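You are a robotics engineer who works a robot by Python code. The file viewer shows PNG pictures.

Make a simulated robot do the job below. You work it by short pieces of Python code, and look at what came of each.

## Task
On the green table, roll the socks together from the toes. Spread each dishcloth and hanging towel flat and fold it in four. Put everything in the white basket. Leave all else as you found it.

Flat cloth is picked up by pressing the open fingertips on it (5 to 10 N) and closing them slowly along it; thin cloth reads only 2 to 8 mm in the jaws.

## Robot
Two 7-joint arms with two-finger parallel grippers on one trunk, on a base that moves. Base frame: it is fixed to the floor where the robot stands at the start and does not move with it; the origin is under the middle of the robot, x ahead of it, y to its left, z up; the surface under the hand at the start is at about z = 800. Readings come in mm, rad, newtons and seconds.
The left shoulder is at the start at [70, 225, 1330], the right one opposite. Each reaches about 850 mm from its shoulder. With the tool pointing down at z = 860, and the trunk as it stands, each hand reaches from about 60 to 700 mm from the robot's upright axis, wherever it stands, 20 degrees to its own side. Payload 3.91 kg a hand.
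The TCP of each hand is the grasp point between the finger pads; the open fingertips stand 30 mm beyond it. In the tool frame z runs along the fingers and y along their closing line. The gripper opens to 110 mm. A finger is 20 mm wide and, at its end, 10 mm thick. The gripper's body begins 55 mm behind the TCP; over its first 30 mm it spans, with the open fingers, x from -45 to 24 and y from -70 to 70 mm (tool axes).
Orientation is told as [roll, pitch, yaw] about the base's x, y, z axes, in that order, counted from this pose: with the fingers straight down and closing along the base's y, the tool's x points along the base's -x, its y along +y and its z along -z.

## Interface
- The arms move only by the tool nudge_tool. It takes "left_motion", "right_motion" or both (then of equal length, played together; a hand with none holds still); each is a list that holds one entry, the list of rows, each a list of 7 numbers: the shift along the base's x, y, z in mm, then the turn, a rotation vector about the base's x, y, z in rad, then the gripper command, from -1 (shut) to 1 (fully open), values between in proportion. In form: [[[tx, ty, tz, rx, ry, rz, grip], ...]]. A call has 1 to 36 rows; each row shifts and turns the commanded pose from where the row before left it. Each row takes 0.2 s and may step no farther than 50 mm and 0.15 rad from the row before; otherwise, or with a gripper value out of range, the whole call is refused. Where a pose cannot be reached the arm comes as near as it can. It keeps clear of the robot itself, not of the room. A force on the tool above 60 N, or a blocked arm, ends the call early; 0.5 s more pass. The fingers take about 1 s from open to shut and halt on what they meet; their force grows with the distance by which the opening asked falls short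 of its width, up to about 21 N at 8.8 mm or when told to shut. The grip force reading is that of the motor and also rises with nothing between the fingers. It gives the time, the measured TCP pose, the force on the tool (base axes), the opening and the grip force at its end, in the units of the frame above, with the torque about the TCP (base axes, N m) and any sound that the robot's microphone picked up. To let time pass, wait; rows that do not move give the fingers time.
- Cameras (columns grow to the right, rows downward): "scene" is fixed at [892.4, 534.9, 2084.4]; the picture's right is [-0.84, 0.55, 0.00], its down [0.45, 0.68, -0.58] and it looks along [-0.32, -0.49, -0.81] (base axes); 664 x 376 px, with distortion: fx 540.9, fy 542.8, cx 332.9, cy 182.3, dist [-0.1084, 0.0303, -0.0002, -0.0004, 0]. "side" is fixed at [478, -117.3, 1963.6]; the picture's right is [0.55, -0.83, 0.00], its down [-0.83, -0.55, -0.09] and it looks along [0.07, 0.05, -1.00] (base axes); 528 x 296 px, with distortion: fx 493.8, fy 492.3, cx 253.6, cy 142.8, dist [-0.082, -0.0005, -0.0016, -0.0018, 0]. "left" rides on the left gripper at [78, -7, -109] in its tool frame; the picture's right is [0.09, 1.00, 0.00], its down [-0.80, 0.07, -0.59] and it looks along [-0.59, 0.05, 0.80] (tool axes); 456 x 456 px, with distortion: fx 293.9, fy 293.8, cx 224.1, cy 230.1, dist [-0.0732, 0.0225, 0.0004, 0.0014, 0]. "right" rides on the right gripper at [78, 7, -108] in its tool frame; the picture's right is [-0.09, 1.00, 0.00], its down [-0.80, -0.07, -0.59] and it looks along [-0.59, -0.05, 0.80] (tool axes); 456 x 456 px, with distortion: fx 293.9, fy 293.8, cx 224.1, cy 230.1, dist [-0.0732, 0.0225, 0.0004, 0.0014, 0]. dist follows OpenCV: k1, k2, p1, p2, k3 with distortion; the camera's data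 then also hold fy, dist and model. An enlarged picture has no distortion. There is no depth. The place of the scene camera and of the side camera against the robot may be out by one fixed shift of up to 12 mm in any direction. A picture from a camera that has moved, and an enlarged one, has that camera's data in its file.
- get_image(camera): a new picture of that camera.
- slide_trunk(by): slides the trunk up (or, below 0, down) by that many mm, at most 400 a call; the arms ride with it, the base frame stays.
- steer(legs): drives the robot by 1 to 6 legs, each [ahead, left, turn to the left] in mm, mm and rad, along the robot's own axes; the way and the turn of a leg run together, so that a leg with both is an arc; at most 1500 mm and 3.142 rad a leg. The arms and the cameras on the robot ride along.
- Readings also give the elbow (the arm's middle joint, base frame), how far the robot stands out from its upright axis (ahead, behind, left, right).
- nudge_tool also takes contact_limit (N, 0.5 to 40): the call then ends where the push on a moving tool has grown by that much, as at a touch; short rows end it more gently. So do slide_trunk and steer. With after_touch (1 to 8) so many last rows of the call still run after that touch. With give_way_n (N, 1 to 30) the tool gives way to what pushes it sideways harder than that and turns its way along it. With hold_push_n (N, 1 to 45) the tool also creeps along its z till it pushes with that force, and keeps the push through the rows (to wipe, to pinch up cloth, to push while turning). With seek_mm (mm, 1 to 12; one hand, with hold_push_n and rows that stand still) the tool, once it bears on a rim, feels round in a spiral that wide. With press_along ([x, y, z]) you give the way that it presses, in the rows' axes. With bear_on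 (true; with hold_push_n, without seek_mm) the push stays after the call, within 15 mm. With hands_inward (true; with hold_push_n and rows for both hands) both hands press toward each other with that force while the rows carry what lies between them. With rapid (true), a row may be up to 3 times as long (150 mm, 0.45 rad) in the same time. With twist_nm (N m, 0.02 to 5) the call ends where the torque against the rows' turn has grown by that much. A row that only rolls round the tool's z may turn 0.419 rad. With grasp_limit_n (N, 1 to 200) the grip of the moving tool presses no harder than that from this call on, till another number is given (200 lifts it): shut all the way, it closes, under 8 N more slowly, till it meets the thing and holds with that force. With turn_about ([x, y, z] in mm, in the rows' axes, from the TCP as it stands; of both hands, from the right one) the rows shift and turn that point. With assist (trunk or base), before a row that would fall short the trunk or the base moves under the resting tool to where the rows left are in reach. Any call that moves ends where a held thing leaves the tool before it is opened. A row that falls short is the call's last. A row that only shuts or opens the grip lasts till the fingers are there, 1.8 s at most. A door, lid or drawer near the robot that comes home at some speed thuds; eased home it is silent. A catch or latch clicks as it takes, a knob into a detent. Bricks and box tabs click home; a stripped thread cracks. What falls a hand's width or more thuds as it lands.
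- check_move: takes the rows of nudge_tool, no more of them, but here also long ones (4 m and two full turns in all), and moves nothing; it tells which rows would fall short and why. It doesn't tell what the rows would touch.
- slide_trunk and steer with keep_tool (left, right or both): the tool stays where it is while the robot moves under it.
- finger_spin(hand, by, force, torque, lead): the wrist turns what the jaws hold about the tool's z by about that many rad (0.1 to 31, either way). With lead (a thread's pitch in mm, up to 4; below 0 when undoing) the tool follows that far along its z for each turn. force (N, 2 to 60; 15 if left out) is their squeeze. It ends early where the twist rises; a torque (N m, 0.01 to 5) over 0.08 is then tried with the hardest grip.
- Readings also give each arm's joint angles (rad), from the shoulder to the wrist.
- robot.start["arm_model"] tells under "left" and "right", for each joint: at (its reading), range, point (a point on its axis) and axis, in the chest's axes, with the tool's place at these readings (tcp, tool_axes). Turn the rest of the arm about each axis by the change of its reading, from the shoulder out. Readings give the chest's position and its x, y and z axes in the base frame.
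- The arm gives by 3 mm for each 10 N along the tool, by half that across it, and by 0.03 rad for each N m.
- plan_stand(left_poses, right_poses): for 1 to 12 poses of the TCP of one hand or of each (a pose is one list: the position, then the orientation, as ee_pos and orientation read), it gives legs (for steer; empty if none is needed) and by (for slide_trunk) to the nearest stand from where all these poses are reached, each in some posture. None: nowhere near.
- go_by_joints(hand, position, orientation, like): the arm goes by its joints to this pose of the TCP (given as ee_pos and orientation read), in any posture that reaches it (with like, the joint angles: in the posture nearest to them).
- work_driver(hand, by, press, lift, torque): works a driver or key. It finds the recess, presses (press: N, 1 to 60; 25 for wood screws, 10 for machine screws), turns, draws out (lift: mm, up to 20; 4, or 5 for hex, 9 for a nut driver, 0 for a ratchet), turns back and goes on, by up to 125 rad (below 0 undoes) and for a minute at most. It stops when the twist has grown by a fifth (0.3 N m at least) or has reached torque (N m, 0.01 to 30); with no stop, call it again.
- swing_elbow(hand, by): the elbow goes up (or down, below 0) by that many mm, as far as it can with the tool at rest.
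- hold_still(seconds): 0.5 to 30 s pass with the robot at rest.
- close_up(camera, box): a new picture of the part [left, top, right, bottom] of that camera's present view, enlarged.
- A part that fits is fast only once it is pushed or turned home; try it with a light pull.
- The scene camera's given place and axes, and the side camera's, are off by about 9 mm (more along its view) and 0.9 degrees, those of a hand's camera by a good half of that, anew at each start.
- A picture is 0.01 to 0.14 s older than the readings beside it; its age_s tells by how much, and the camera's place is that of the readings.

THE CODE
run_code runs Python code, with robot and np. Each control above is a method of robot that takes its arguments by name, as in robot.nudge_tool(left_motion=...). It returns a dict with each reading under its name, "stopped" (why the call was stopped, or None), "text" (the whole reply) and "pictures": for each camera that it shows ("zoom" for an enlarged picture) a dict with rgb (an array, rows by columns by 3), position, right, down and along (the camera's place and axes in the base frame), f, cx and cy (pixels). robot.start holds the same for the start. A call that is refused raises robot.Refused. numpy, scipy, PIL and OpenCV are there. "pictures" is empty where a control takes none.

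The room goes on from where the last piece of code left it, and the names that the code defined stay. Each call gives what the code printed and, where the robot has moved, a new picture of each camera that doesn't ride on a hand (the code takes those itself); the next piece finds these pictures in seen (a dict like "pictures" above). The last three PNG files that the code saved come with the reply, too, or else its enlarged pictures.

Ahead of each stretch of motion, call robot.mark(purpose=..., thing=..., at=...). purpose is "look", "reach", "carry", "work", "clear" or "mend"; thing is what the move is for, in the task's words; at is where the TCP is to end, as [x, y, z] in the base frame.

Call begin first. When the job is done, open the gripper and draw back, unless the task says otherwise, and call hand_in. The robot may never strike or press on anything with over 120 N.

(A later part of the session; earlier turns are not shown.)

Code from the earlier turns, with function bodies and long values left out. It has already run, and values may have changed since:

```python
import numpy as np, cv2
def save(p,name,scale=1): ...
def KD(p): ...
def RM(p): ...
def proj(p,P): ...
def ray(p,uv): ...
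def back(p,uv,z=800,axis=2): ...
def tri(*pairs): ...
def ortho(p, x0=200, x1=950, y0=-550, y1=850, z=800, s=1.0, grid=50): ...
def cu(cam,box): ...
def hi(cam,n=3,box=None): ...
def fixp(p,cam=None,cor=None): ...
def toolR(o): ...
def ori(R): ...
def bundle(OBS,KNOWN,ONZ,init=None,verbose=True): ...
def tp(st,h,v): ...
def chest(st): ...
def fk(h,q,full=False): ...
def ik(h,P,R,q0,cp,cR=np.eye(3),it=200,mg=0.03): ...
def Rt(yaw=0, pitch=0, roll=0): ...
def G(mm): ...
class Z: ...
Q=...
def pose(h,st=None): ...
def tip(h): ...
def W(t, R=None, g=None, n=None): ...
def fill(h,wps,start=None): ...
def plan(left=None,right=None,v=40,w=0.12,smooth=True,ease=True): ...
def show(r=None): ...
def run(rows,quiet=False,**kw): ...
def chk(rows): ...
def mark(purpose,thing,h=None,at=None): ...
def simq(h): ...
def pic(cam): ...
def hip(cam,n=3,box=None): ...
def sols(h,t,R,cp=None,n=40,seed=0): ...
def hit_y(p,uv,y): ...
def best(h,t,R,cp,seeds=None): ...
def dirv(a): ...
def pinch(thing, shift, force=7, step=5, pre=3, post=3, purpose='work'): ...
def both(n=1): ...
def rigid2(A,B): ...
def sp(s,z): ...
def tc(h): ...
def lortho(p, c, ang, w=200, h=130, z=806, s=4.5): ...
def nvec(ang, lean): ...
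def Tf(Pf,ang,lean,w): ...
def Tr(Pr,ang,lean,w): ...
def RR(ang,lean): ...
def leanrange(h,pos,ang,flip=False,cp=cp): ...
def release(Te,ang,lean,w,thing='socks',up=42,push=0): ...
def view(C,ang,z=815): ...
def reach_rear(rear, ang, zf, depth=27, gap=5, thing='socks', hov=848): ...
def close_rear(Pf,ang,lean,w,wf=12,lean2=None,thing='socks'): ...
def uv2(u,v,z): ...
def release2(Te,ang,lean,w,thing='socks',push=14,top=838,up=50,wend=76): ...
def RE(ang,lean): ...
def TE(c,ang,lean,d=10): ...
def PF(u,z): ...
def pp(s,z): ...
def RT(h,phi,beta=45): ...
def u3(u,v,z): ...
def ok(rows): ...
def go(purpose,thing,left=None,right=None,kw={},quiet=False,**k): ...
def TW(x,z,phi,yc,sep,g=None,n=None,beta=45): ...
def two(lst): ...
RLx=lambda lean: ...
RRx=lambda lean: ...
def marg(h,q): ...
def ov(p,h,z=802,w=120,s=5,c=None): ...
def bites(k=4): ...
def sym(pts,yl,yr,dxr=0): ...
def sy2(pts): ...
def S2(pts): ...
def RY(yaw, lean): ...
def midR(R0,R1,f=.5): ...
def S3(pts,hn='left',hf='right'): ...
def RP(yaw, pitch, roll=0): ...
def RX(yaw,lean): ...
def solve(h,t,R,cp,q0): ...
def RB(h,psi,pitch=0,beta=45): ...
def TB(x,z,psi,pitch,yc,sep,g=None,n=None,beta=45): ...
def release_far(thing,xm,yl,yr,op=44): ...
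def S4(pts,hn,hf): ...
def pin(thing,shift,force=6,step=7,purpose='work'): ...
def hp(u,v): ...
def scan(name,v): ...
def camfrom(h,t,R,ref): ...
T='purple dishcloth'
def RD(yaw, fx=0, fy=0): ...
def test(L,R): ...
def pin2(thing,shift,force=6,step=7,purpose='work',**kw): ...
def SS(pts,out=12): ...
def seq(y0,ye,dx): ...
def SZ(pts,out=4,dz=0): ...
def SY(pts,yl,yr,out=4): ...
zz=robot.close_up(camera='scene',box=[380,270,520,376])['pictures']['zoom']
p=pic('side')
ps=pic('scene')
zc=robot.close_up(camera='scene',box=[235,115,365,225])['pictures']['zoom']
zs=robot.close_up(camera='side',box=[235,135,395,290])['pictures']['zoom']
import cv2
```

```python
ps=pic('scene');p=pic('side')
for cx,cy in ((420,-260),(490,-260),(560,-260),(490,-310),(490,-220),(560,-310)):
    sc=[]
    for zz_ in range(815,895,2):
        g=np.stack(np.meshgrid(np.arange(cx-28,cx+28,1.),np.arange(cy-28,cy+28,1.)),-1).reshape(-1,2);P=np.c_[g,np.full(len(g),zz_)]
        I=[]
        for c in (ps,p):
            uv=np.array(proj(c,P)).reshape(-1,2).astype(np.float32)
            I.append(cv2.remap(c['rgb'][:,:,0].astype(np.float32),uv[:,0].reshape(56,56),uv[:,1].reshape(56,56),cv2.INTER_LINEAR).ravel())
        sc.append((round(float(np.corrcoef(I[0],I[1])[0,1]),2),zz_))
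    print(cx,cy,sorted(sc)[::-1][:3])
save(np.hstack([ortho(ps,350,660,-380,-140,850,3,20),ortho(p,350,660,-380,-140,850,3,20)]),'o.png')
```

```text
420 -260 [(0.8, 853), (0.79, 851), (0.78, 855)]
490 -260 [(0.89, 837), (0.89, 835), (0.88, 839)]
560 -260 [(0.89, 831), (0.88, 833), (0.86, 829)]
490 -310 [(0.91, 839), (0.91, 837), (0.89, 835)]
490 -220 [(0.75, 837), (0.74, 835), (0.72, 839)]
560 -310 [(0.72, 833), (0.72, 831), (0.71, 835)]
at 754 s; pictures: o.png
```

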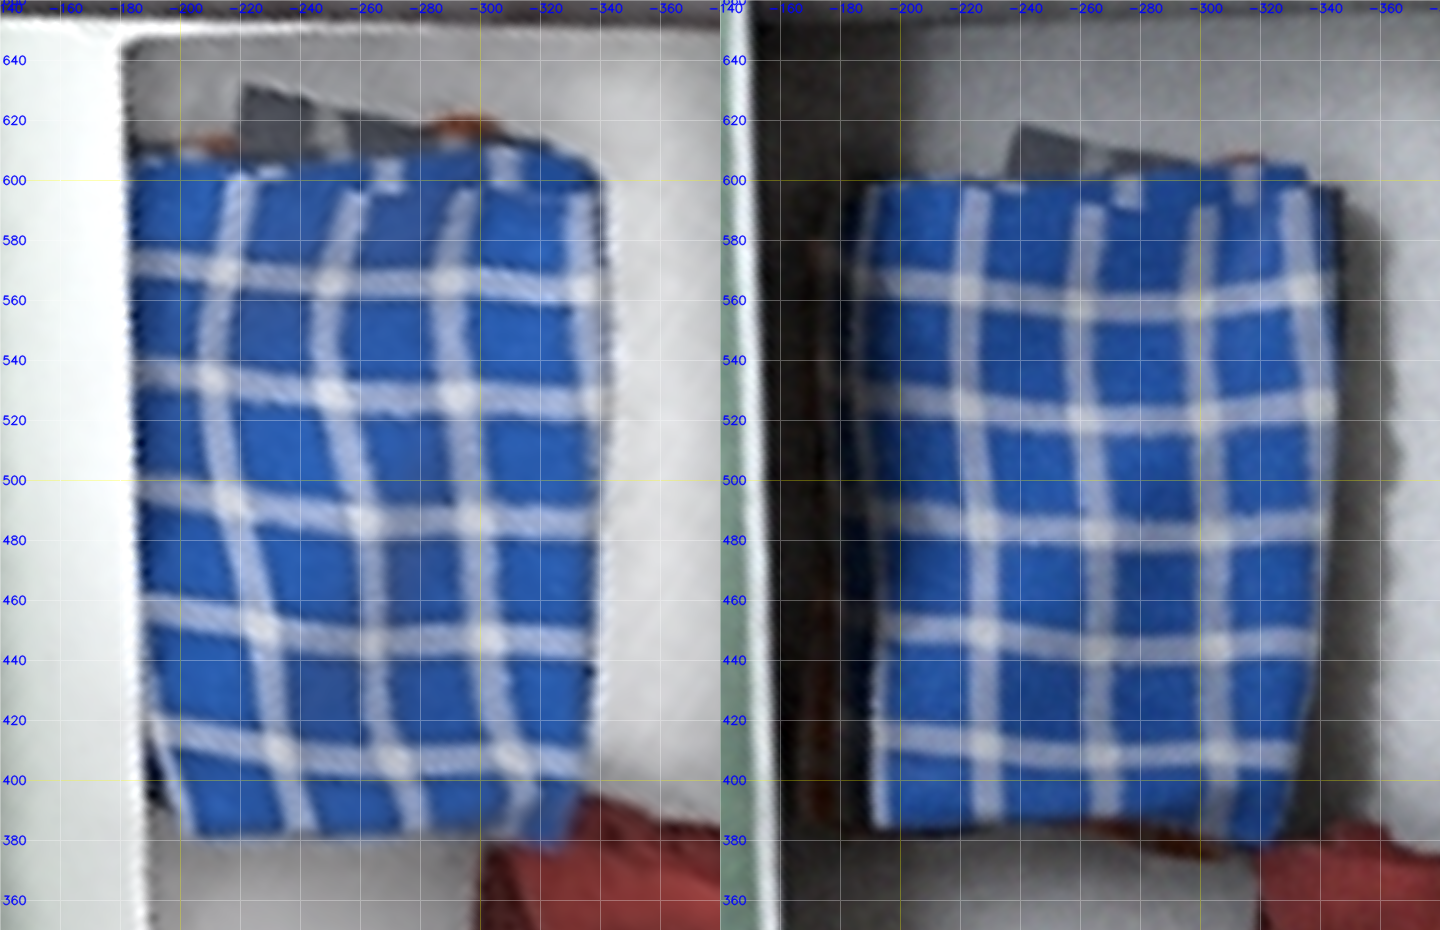

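```python
L=[W((420,470,915),RD(270,5,0),40),W((490,560,930),RD(270,0,0),40,n=3)]
R=[W((380,290,858),RD(87,7,2),50),W((384,317,842),RP(84,3),58,n=3)]
r=go('reach',T,left=L,right=R,quiet=True)
a,b=both(2)
save(ov(b,'right',806,200,4),'ov.png')
save(ortho(a,300,600,420,680,805,3,20),'o.png')
```

```text
7 rows: every row is in reach
at 757 s; pictures: scene, side, hands.png, ov.png, o.png
```

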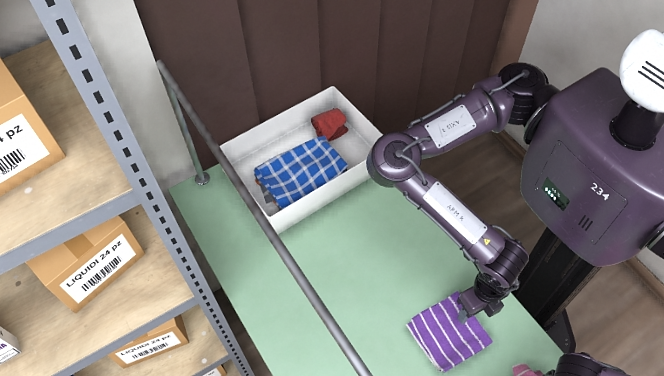

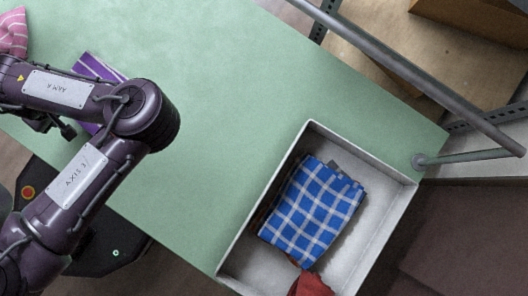

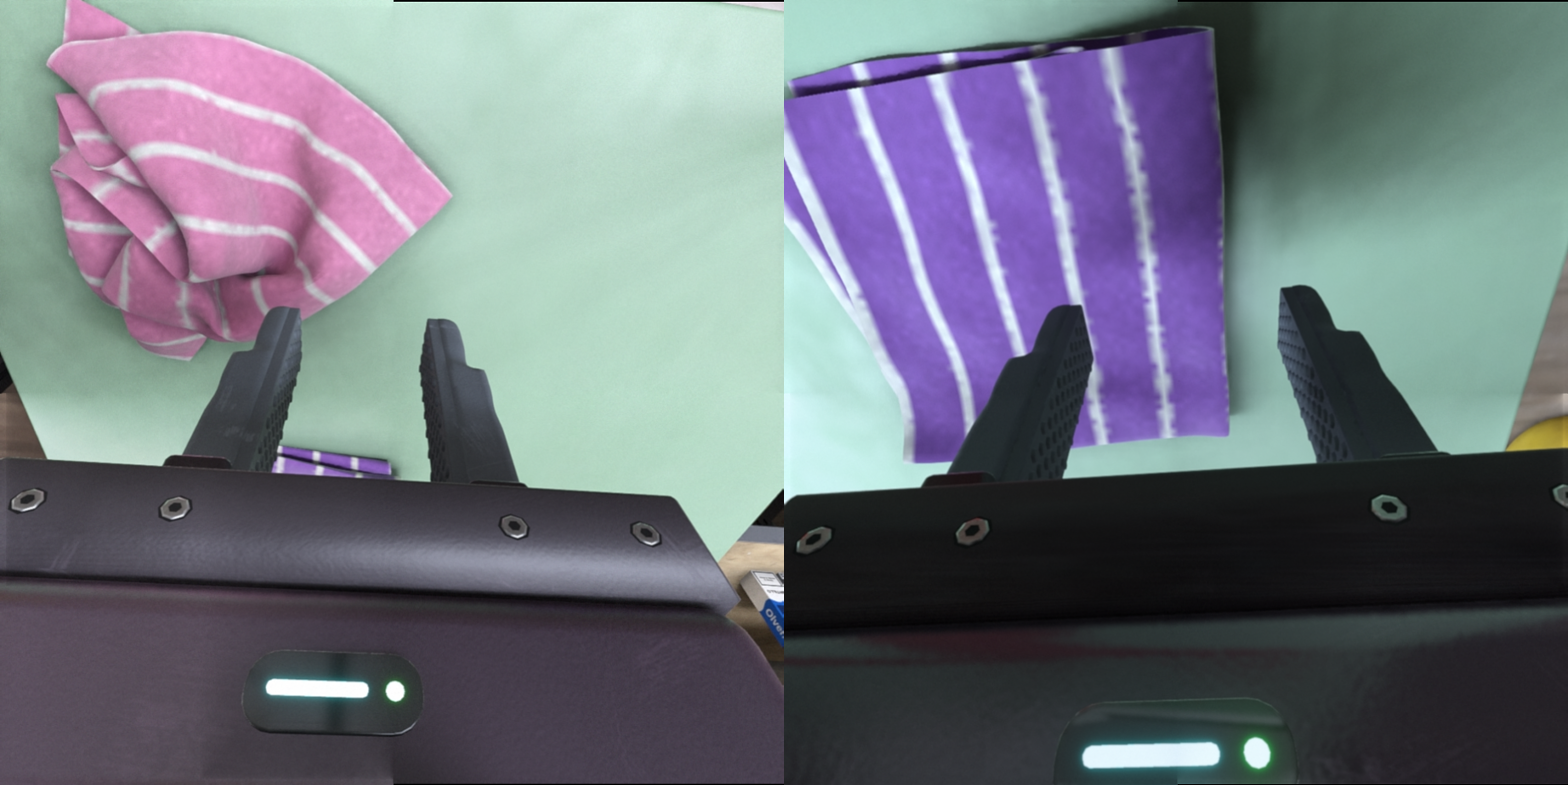

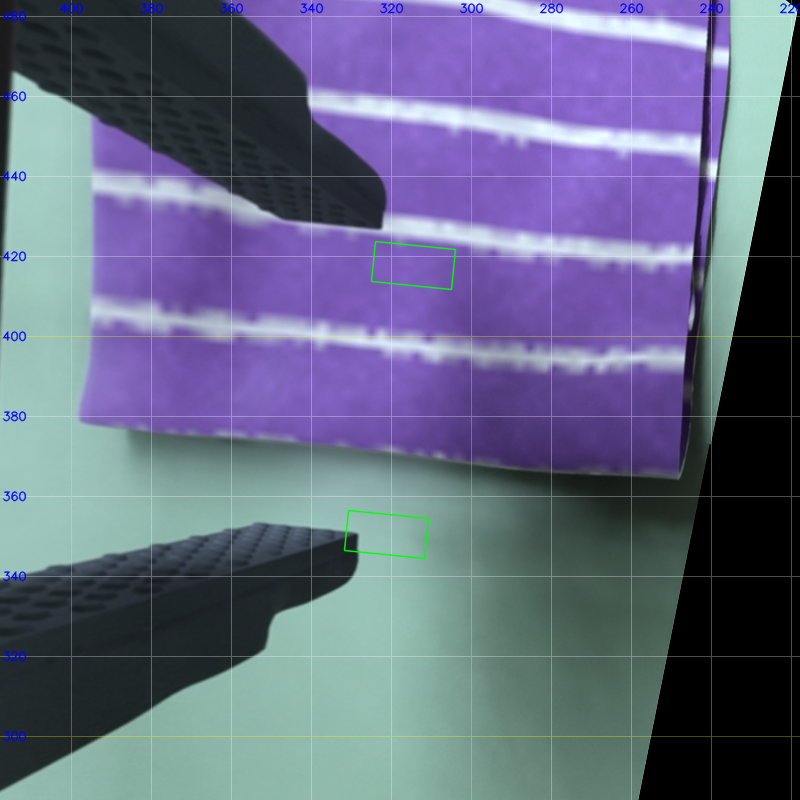

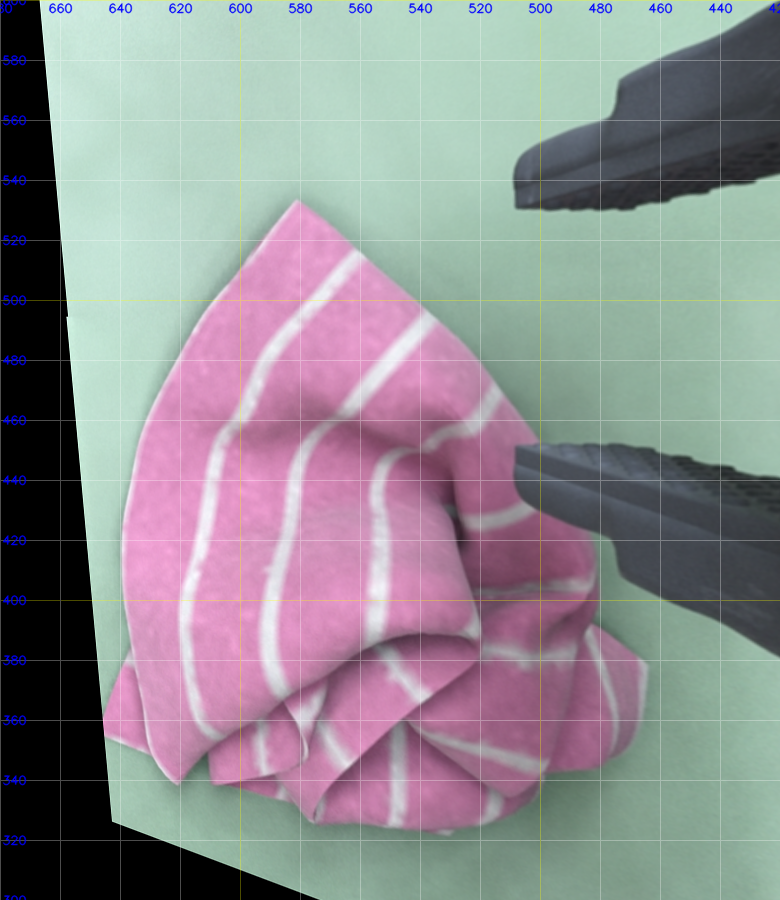

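```python
def pin3(thing,shift,force=6,step=8,purpose='work',**kw):
    op={h:(Q.g[h]+1)*55 for h in shift};n=max(1,int(np.ceil((min(op.values())-14)/step-0.2)));rows={}
    for h,s in shift.items():
        s=np.array(s,float);o=np.r_[np.linspace(op[h],14,n+1),0];f=-np.diff(o)/op[h]
        g=[G(x) for x in o[1:n+1]]+[-1]
        rows[h]=[[0,0,0,0,0,0,Q.g[h]]]*2+[[s[0]*f[i],s[1]*f[i],0,0,0,0,g[i]] for i in range(n+1)]+[[0,0,0,0,0,0,-1]]*3
    h=next(iter(shift));mark(purpose,thing,at=pose(h)[0]+np.array(shift[h],float))
    r=run(rows,quiet=True,hold_push_n=force,**kw)
    print('pinch',r['t'],[(h,tip(h).round(1),r[h+'_opening'],r[h+'_grasp_force'],r[h+'_ft_force']) for h in shift],r['stopped'])
    return r
go('reach',T,right=[W((388,316,803),RP(84,2),58,n=4)],quiet=True)
r=pin3(T,{'right':(24,-2.5,0)},force=7)
b=hip('right',2);save(b,'r.png')
zz=robot.close_up(camera='scene',box=[390,270,520,376])['pictures']['zoom'];save(zz,'z1.png',1.6)
```

```text
5 rows: every row is in reach
pinch 761.5 [('right', array([411.7, 312.4, 802.7]), 7.8, 4.3, [0.8, 0.8, 7.9])] None
at 762 s; pictures: scene, side, r.png, z1.png
```

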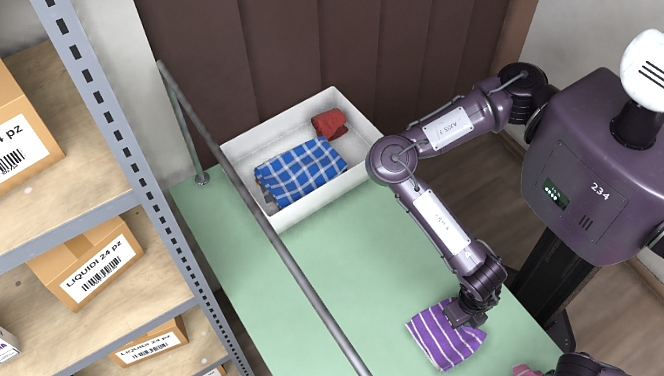

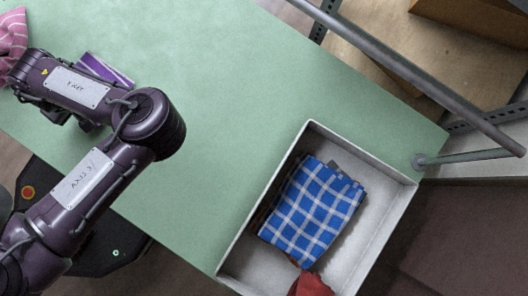

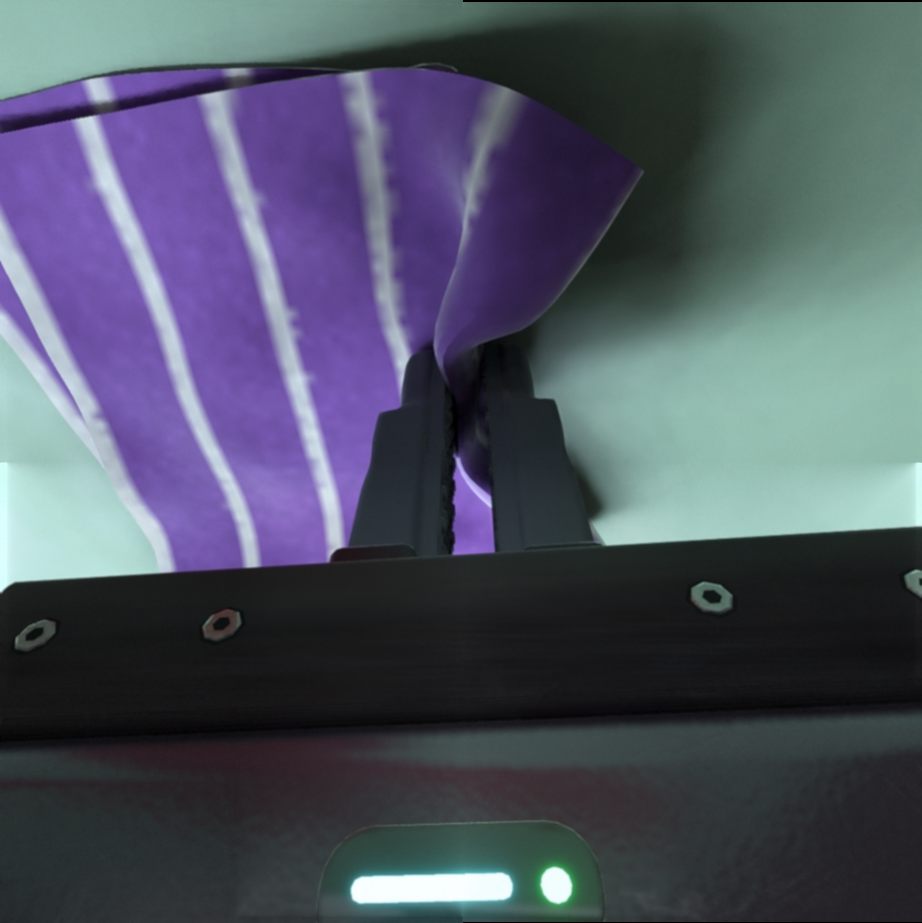

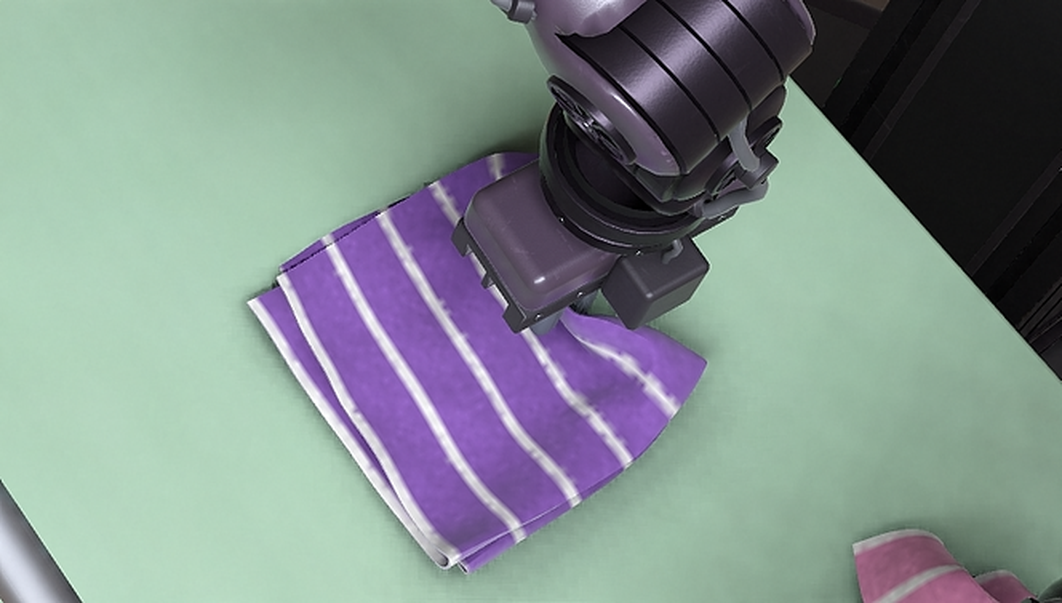

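```python
r=go('carry',T,right=[W((412,312.5,806),RP(84,2),0,n=3),W((420,310,858),RP(84,2),0,n=3)])
b=hip('right',2);save(b,'r.png')
zz=robot.close_up(camera='scene',box=[390,270,520,376])['pictures']['zoom'];save(zz,'z1.png',1.6)
```

```text
7 rows: every row is in reach
t 763.3 stopped: None
  L tip [490.6 560.1 929.6] rpy [  0.1  -0.1 -89.9] F [0.7, 1.2, 0.9] open 39.7 gf 0.1 q [ 1.83  1.01 -2.03  2.12 -1.3  -0.01  1.08] el [338.0, 792.0, 1303.0]
  R tip [421.1 309.8 855.8] rpy [-2.  -0.2 83.9] F [0.3, 1.7, -0.1] open 3.8 gf 20.5 q [ 1.52  0.24 -1.94  1.98 -1.25 -0.23  1.83] el [463.0, 44.0, 1245.0]
   right joints allow a turn about the tool's z of: [1.222, -5.061]
at 763 s; pictures: scene, side, r.png, z1.png
```

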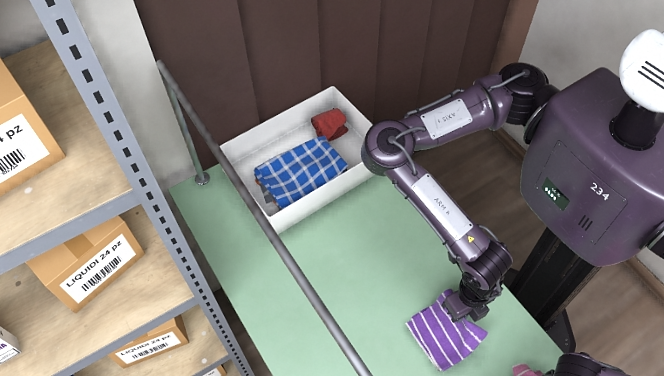

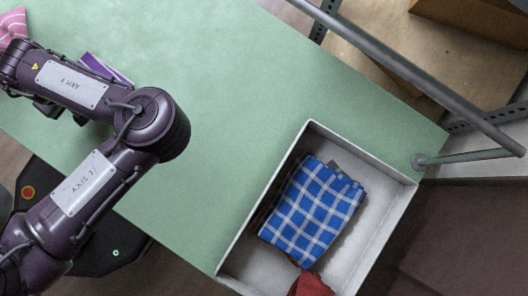

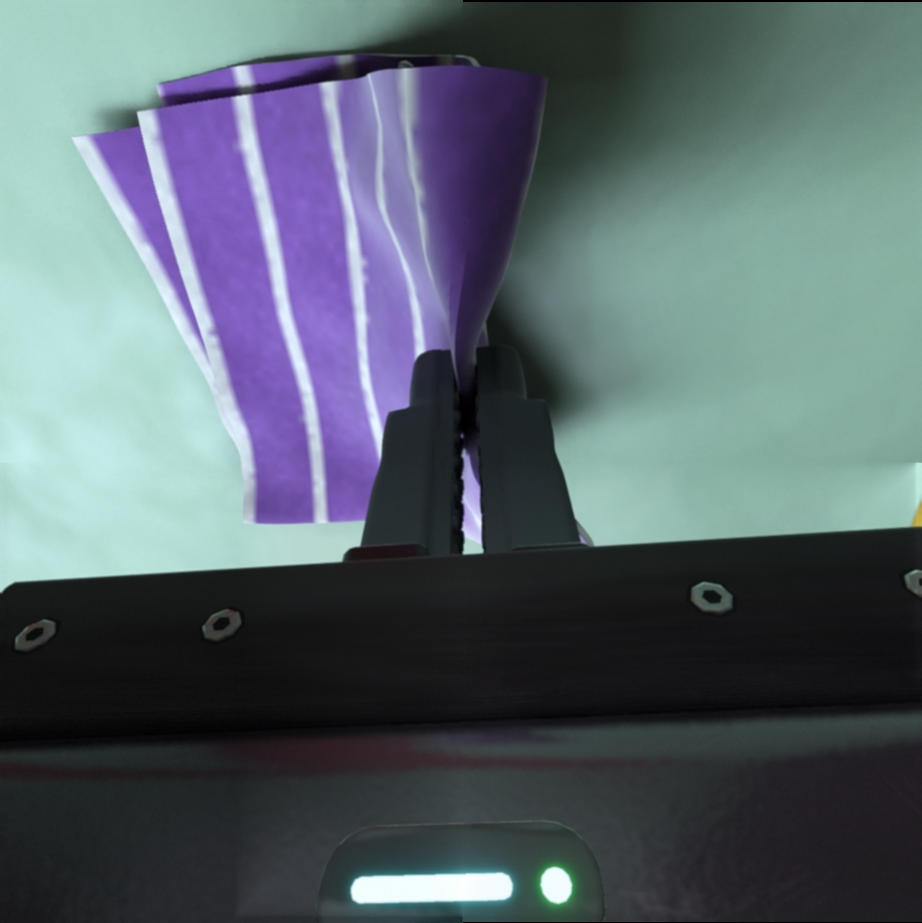

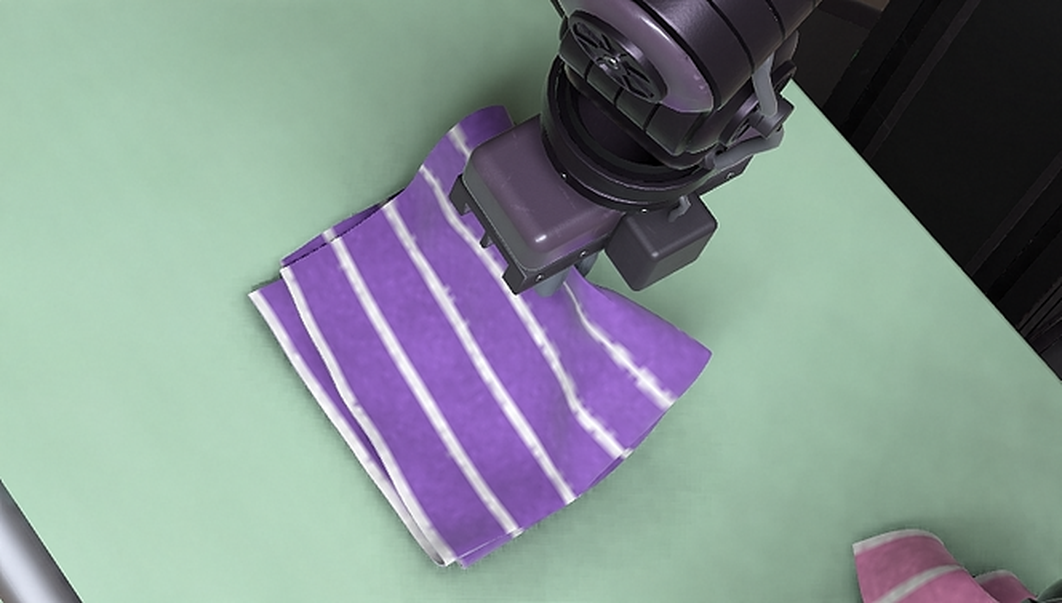

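```python
r=go('carry',T,right=[W((470,275,960),RP(84,2)),W((525,90,1045),RP(84,2)),W((585,-140,1058),RP(84,2)),W((604,-262,1020),RP(86,4),n=3),W((606,-266,975),RP(88,6),n=3)],v=44)
zz=robot.close_up(camera='scene',box=[210,90,360,240])['pictures']['zoom'];save(zz,'z1.png',1.5)
b=hip('right',2);save(b,'r.png')
```

```text
22 rows: every row is in reach
t 768.9 stopped: None
  L tip [490.5 558.3 930. ] rpy [  0.1   0.  -89.9] F [0.7, 0.0, 0.1] open 39.7 gf 0.0 q [ 1.83  1.01 -2.02  2.12 -1.3  -0.01  1.08] el [338.0, 792.0, 1302.0]
  R tip [ 605.2 -265.   974.4] rpy [-5.8 -0.2 88.2] F [0.7, 3.4, 0.0] open 3.8 gf 20.9 q [ 2.02  1.13 -2.33  1.05 -1.25  0.34 -0.04] el [300.0, -169.0, 1316.0]
   right joints allow a turn about the tool's z of: [3.142, -2.967]
at 769 s; pictures: scene, side, z1.png, r.png
```

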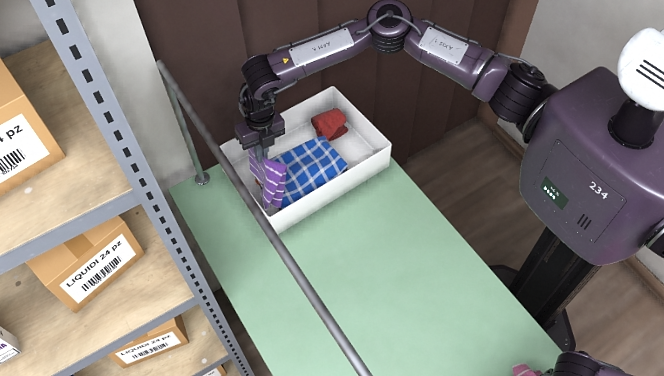

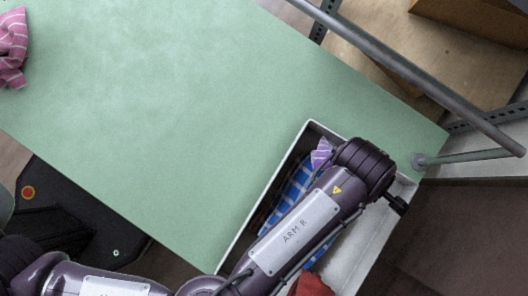

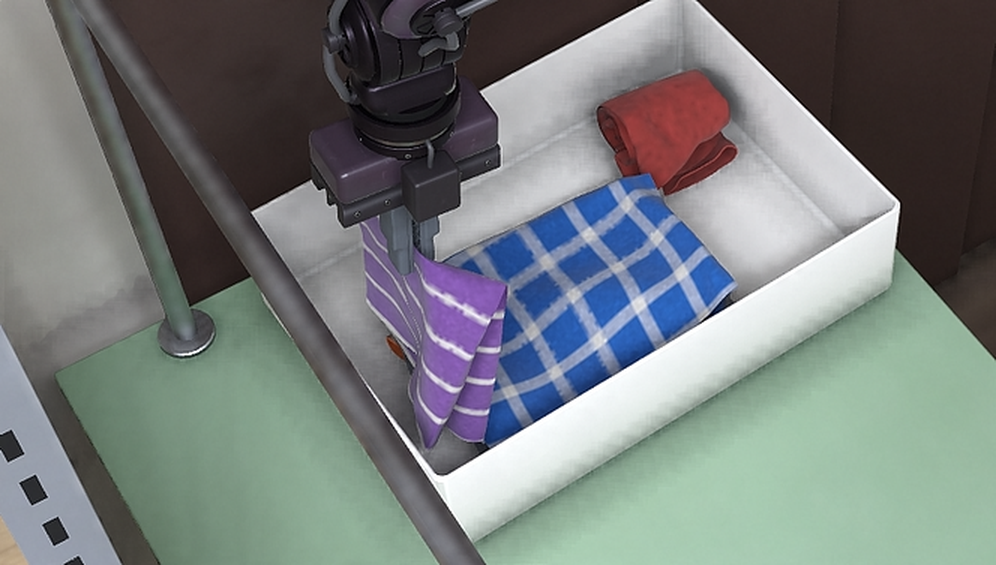

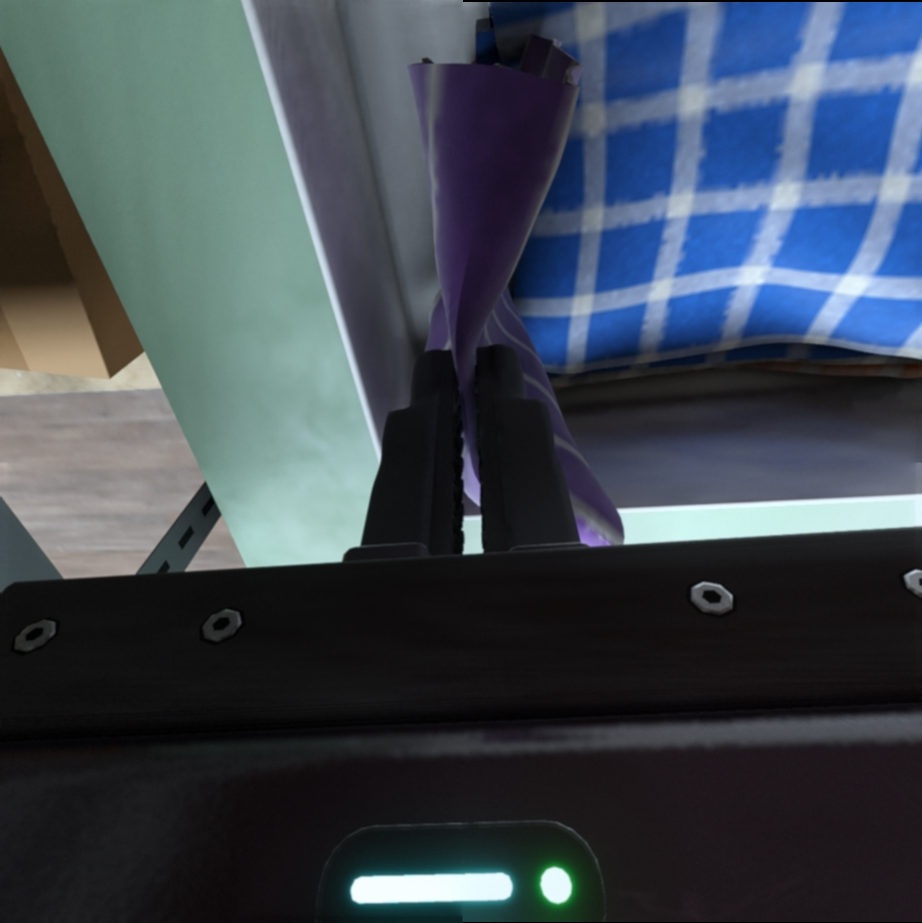

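```python
r=go('carry',T,right=[W((588,-266,953),RP(90,20),n=2),W((553,-266,921),RP(90,31),n=2),W((513,-266,883),RP(90,33),n=2),W((486,-266,860),RP(90,32),n=3)],v=38,w=.14)
zz=robot.close_up(camera='scene',box=[230,100,380,250])['pictures']['zoom'];save(zz,'z1.png',1.5)
b=hip('right',2);save(b,'r.png')
```

```text
10 rows: every row is in reach
t 771.9 stopped: None
  L tip [490.6 558.3 929.9] rpy [  0.1   0.  -89.9] F [0.7, 0.3, 1.2] open 39.7 gf 0.1 q [ 1.82  1.01 -2.02  2.11 -1.3  -0.01  1.07] el [339.0, 792.0, 1302.0]
  R tip [ 485.5 -266.1  859.9] rpy [-32.   -0.1  89.8] F [2.3, -0.7, 0.3] open 3.8 gf 20.4 q [ 1.82  1.95 -2.24  1.67 -0.61  0.03 -0.3 ] el [78.0, -188.0, 1231.0]
   right joints allow a turn about the tool's z of: [3.84, -2.793]
at 772 s; pictures: scene, side, z1.png, r.png
```

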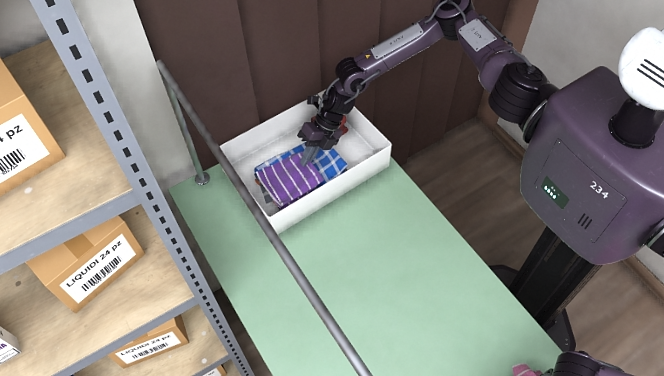

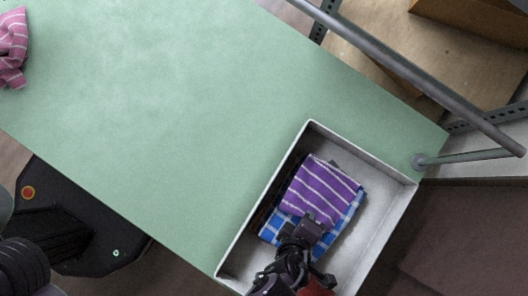

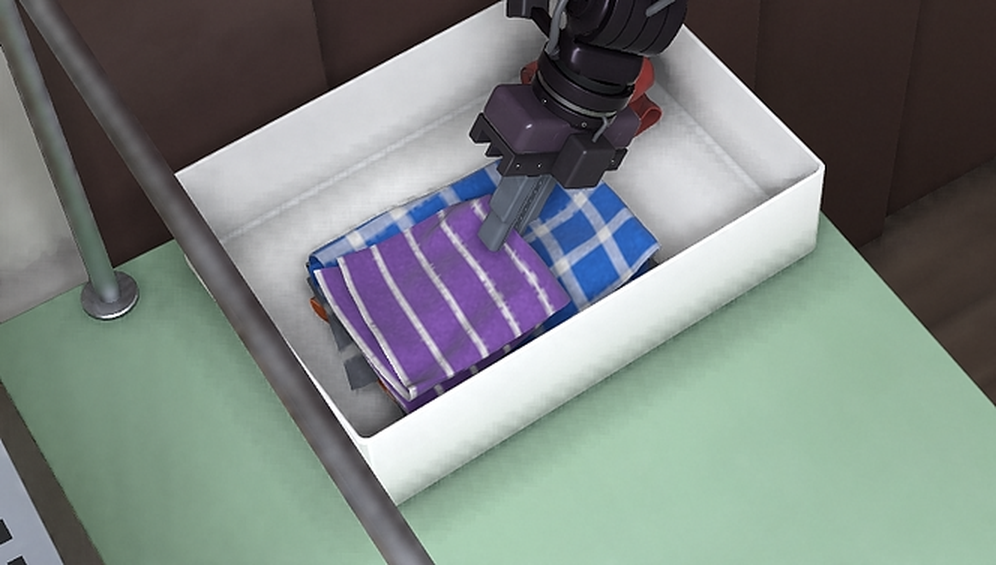

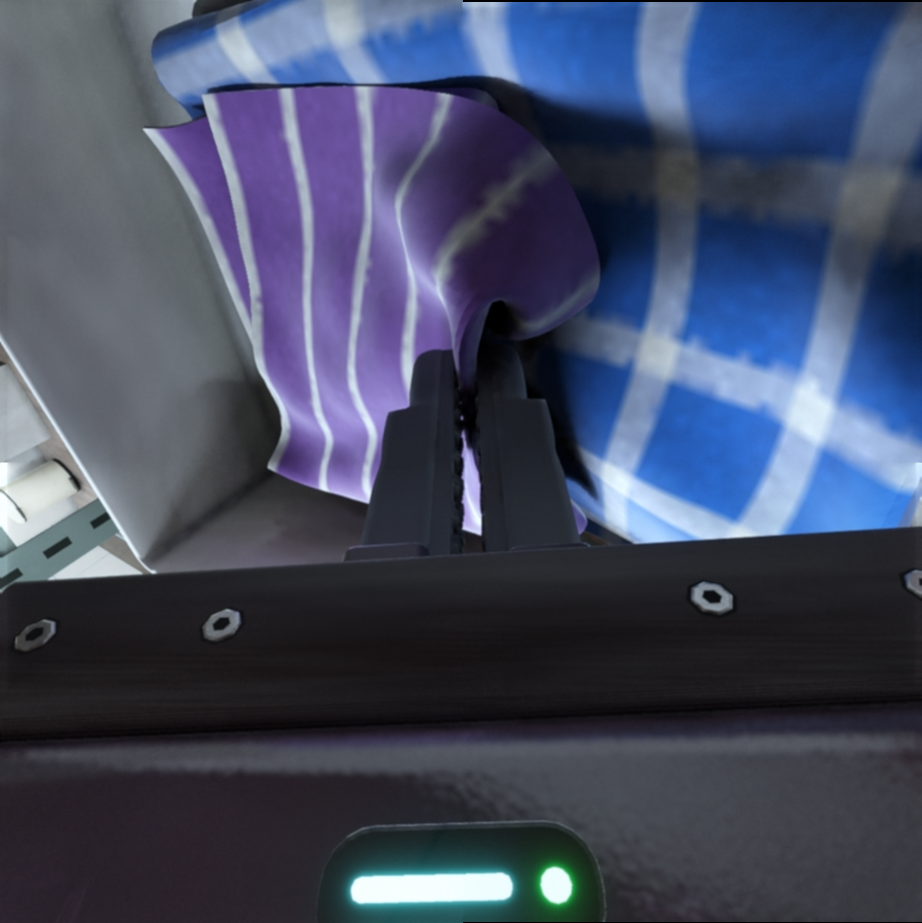

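```python
r=go('mend',T,right=[W((497,-266,882),RP(90,32),n=4)],quiet=True)
zz=robot.close_up(camera='scene',box=[250,120,350,220])['pictures']['zoom'];save(zz,'z1.png',1.5)
b=hip('right',2);save(b,'r.png')
```

```text
5 rows: every row is in reach
at 773 s; pictures: scene, side, z1.png, r.png
```

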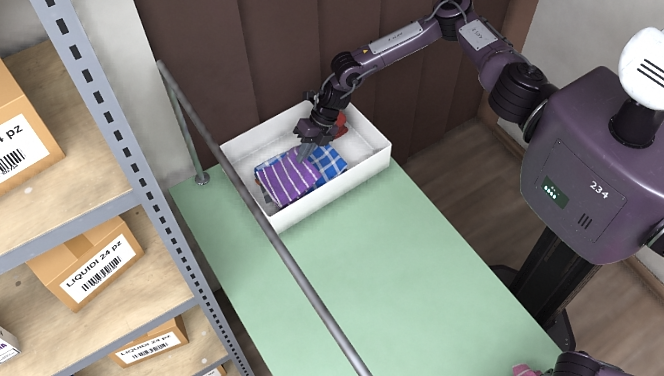

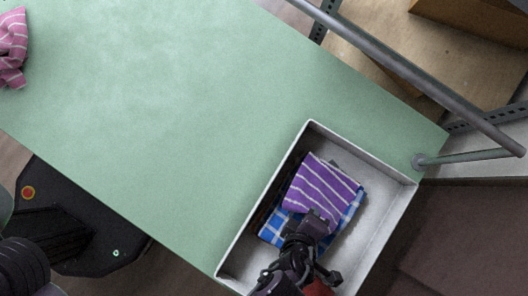

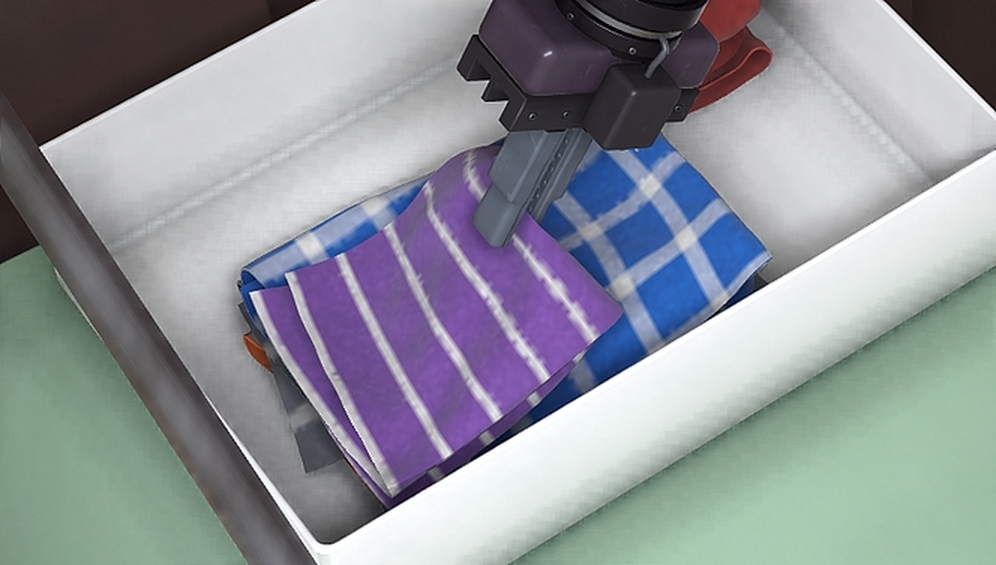

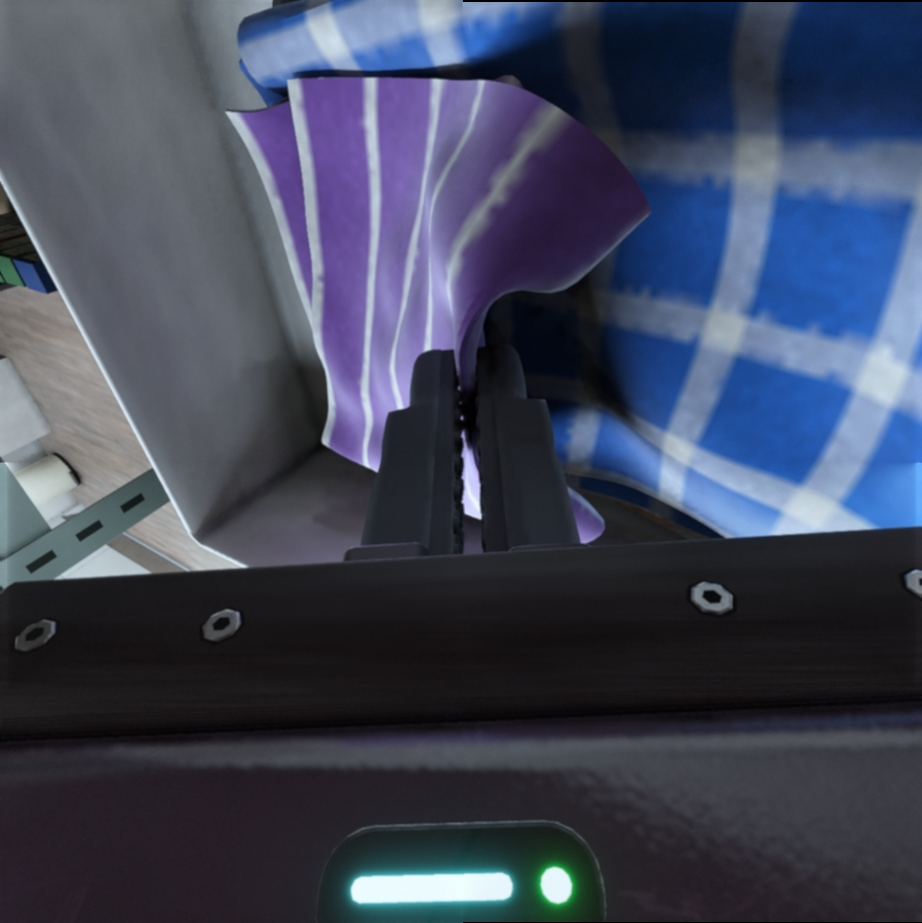

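```python
r=go('clear',T,right=[W((485,-266,879),RP(90,32),30,n=4),W((462,-264,893),RP(90,27),34,n=2),W((450,-215,955),RP(85,12),36),W((435,-110,965),RP(75,4),38,n=3)],quiet=True)
zz=robot.close_up(camera='scene',box=[230,100,380,250])['pictures']['zoom'];save(zz,'z1.png',1.5)
zs=robot.close_up(camera='side',box=[235,125,415,296])['pictures']['zoom'];save(zs,'z2.png',1.8)
```

```text
13 rows: every row is in reach
at 777 s; pictures: scene, side, z1.png, z2.png
```

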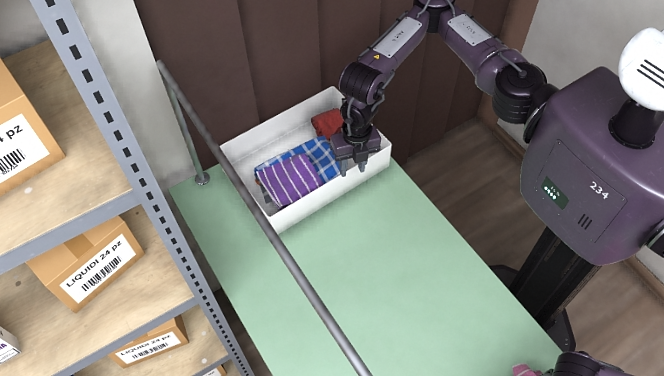

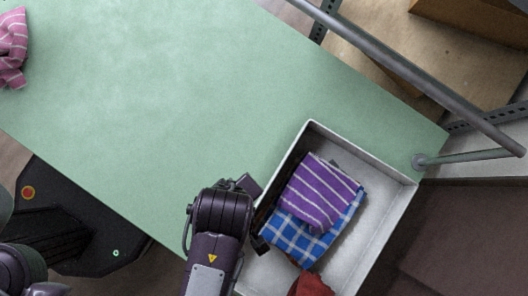

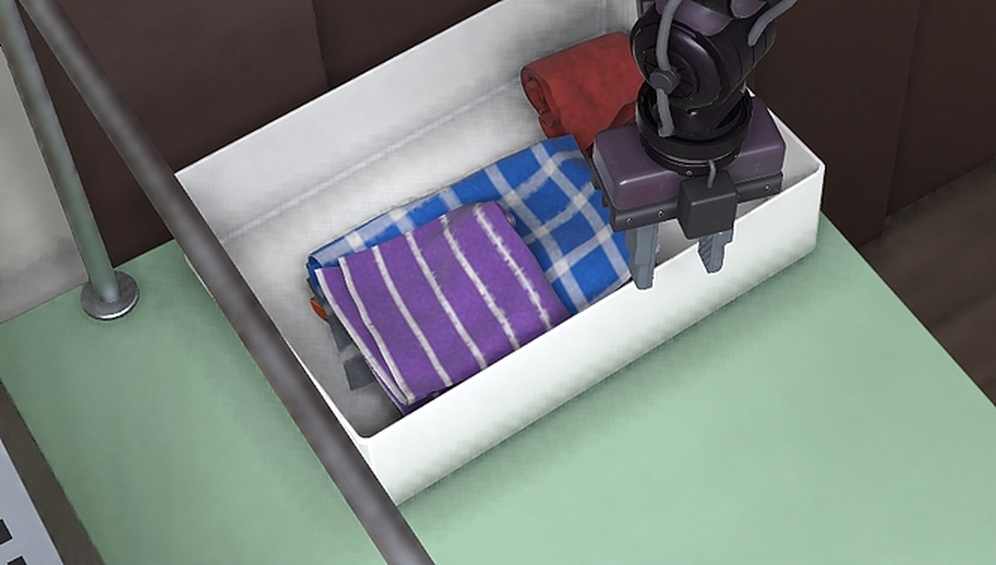

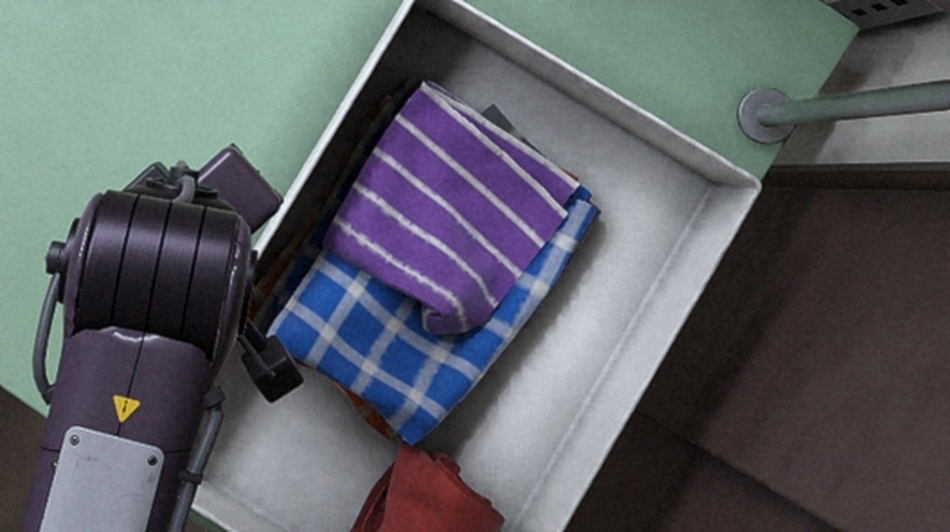

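```python
zz=robot.close_up(camera='scene',box=[280,135,330,180])['pictures']['zoom'];save(zz,'z1.png',1.5)
zs=robot.close_up(camera='side',box=[290,200,350,250])['pictures']['zoom'];save(zs,'z2.png',1.8)
b=hip('right',2);save(b,'r.png')
```

```text
at 777 s; pictures: z1.png, z2.png, r.png
```

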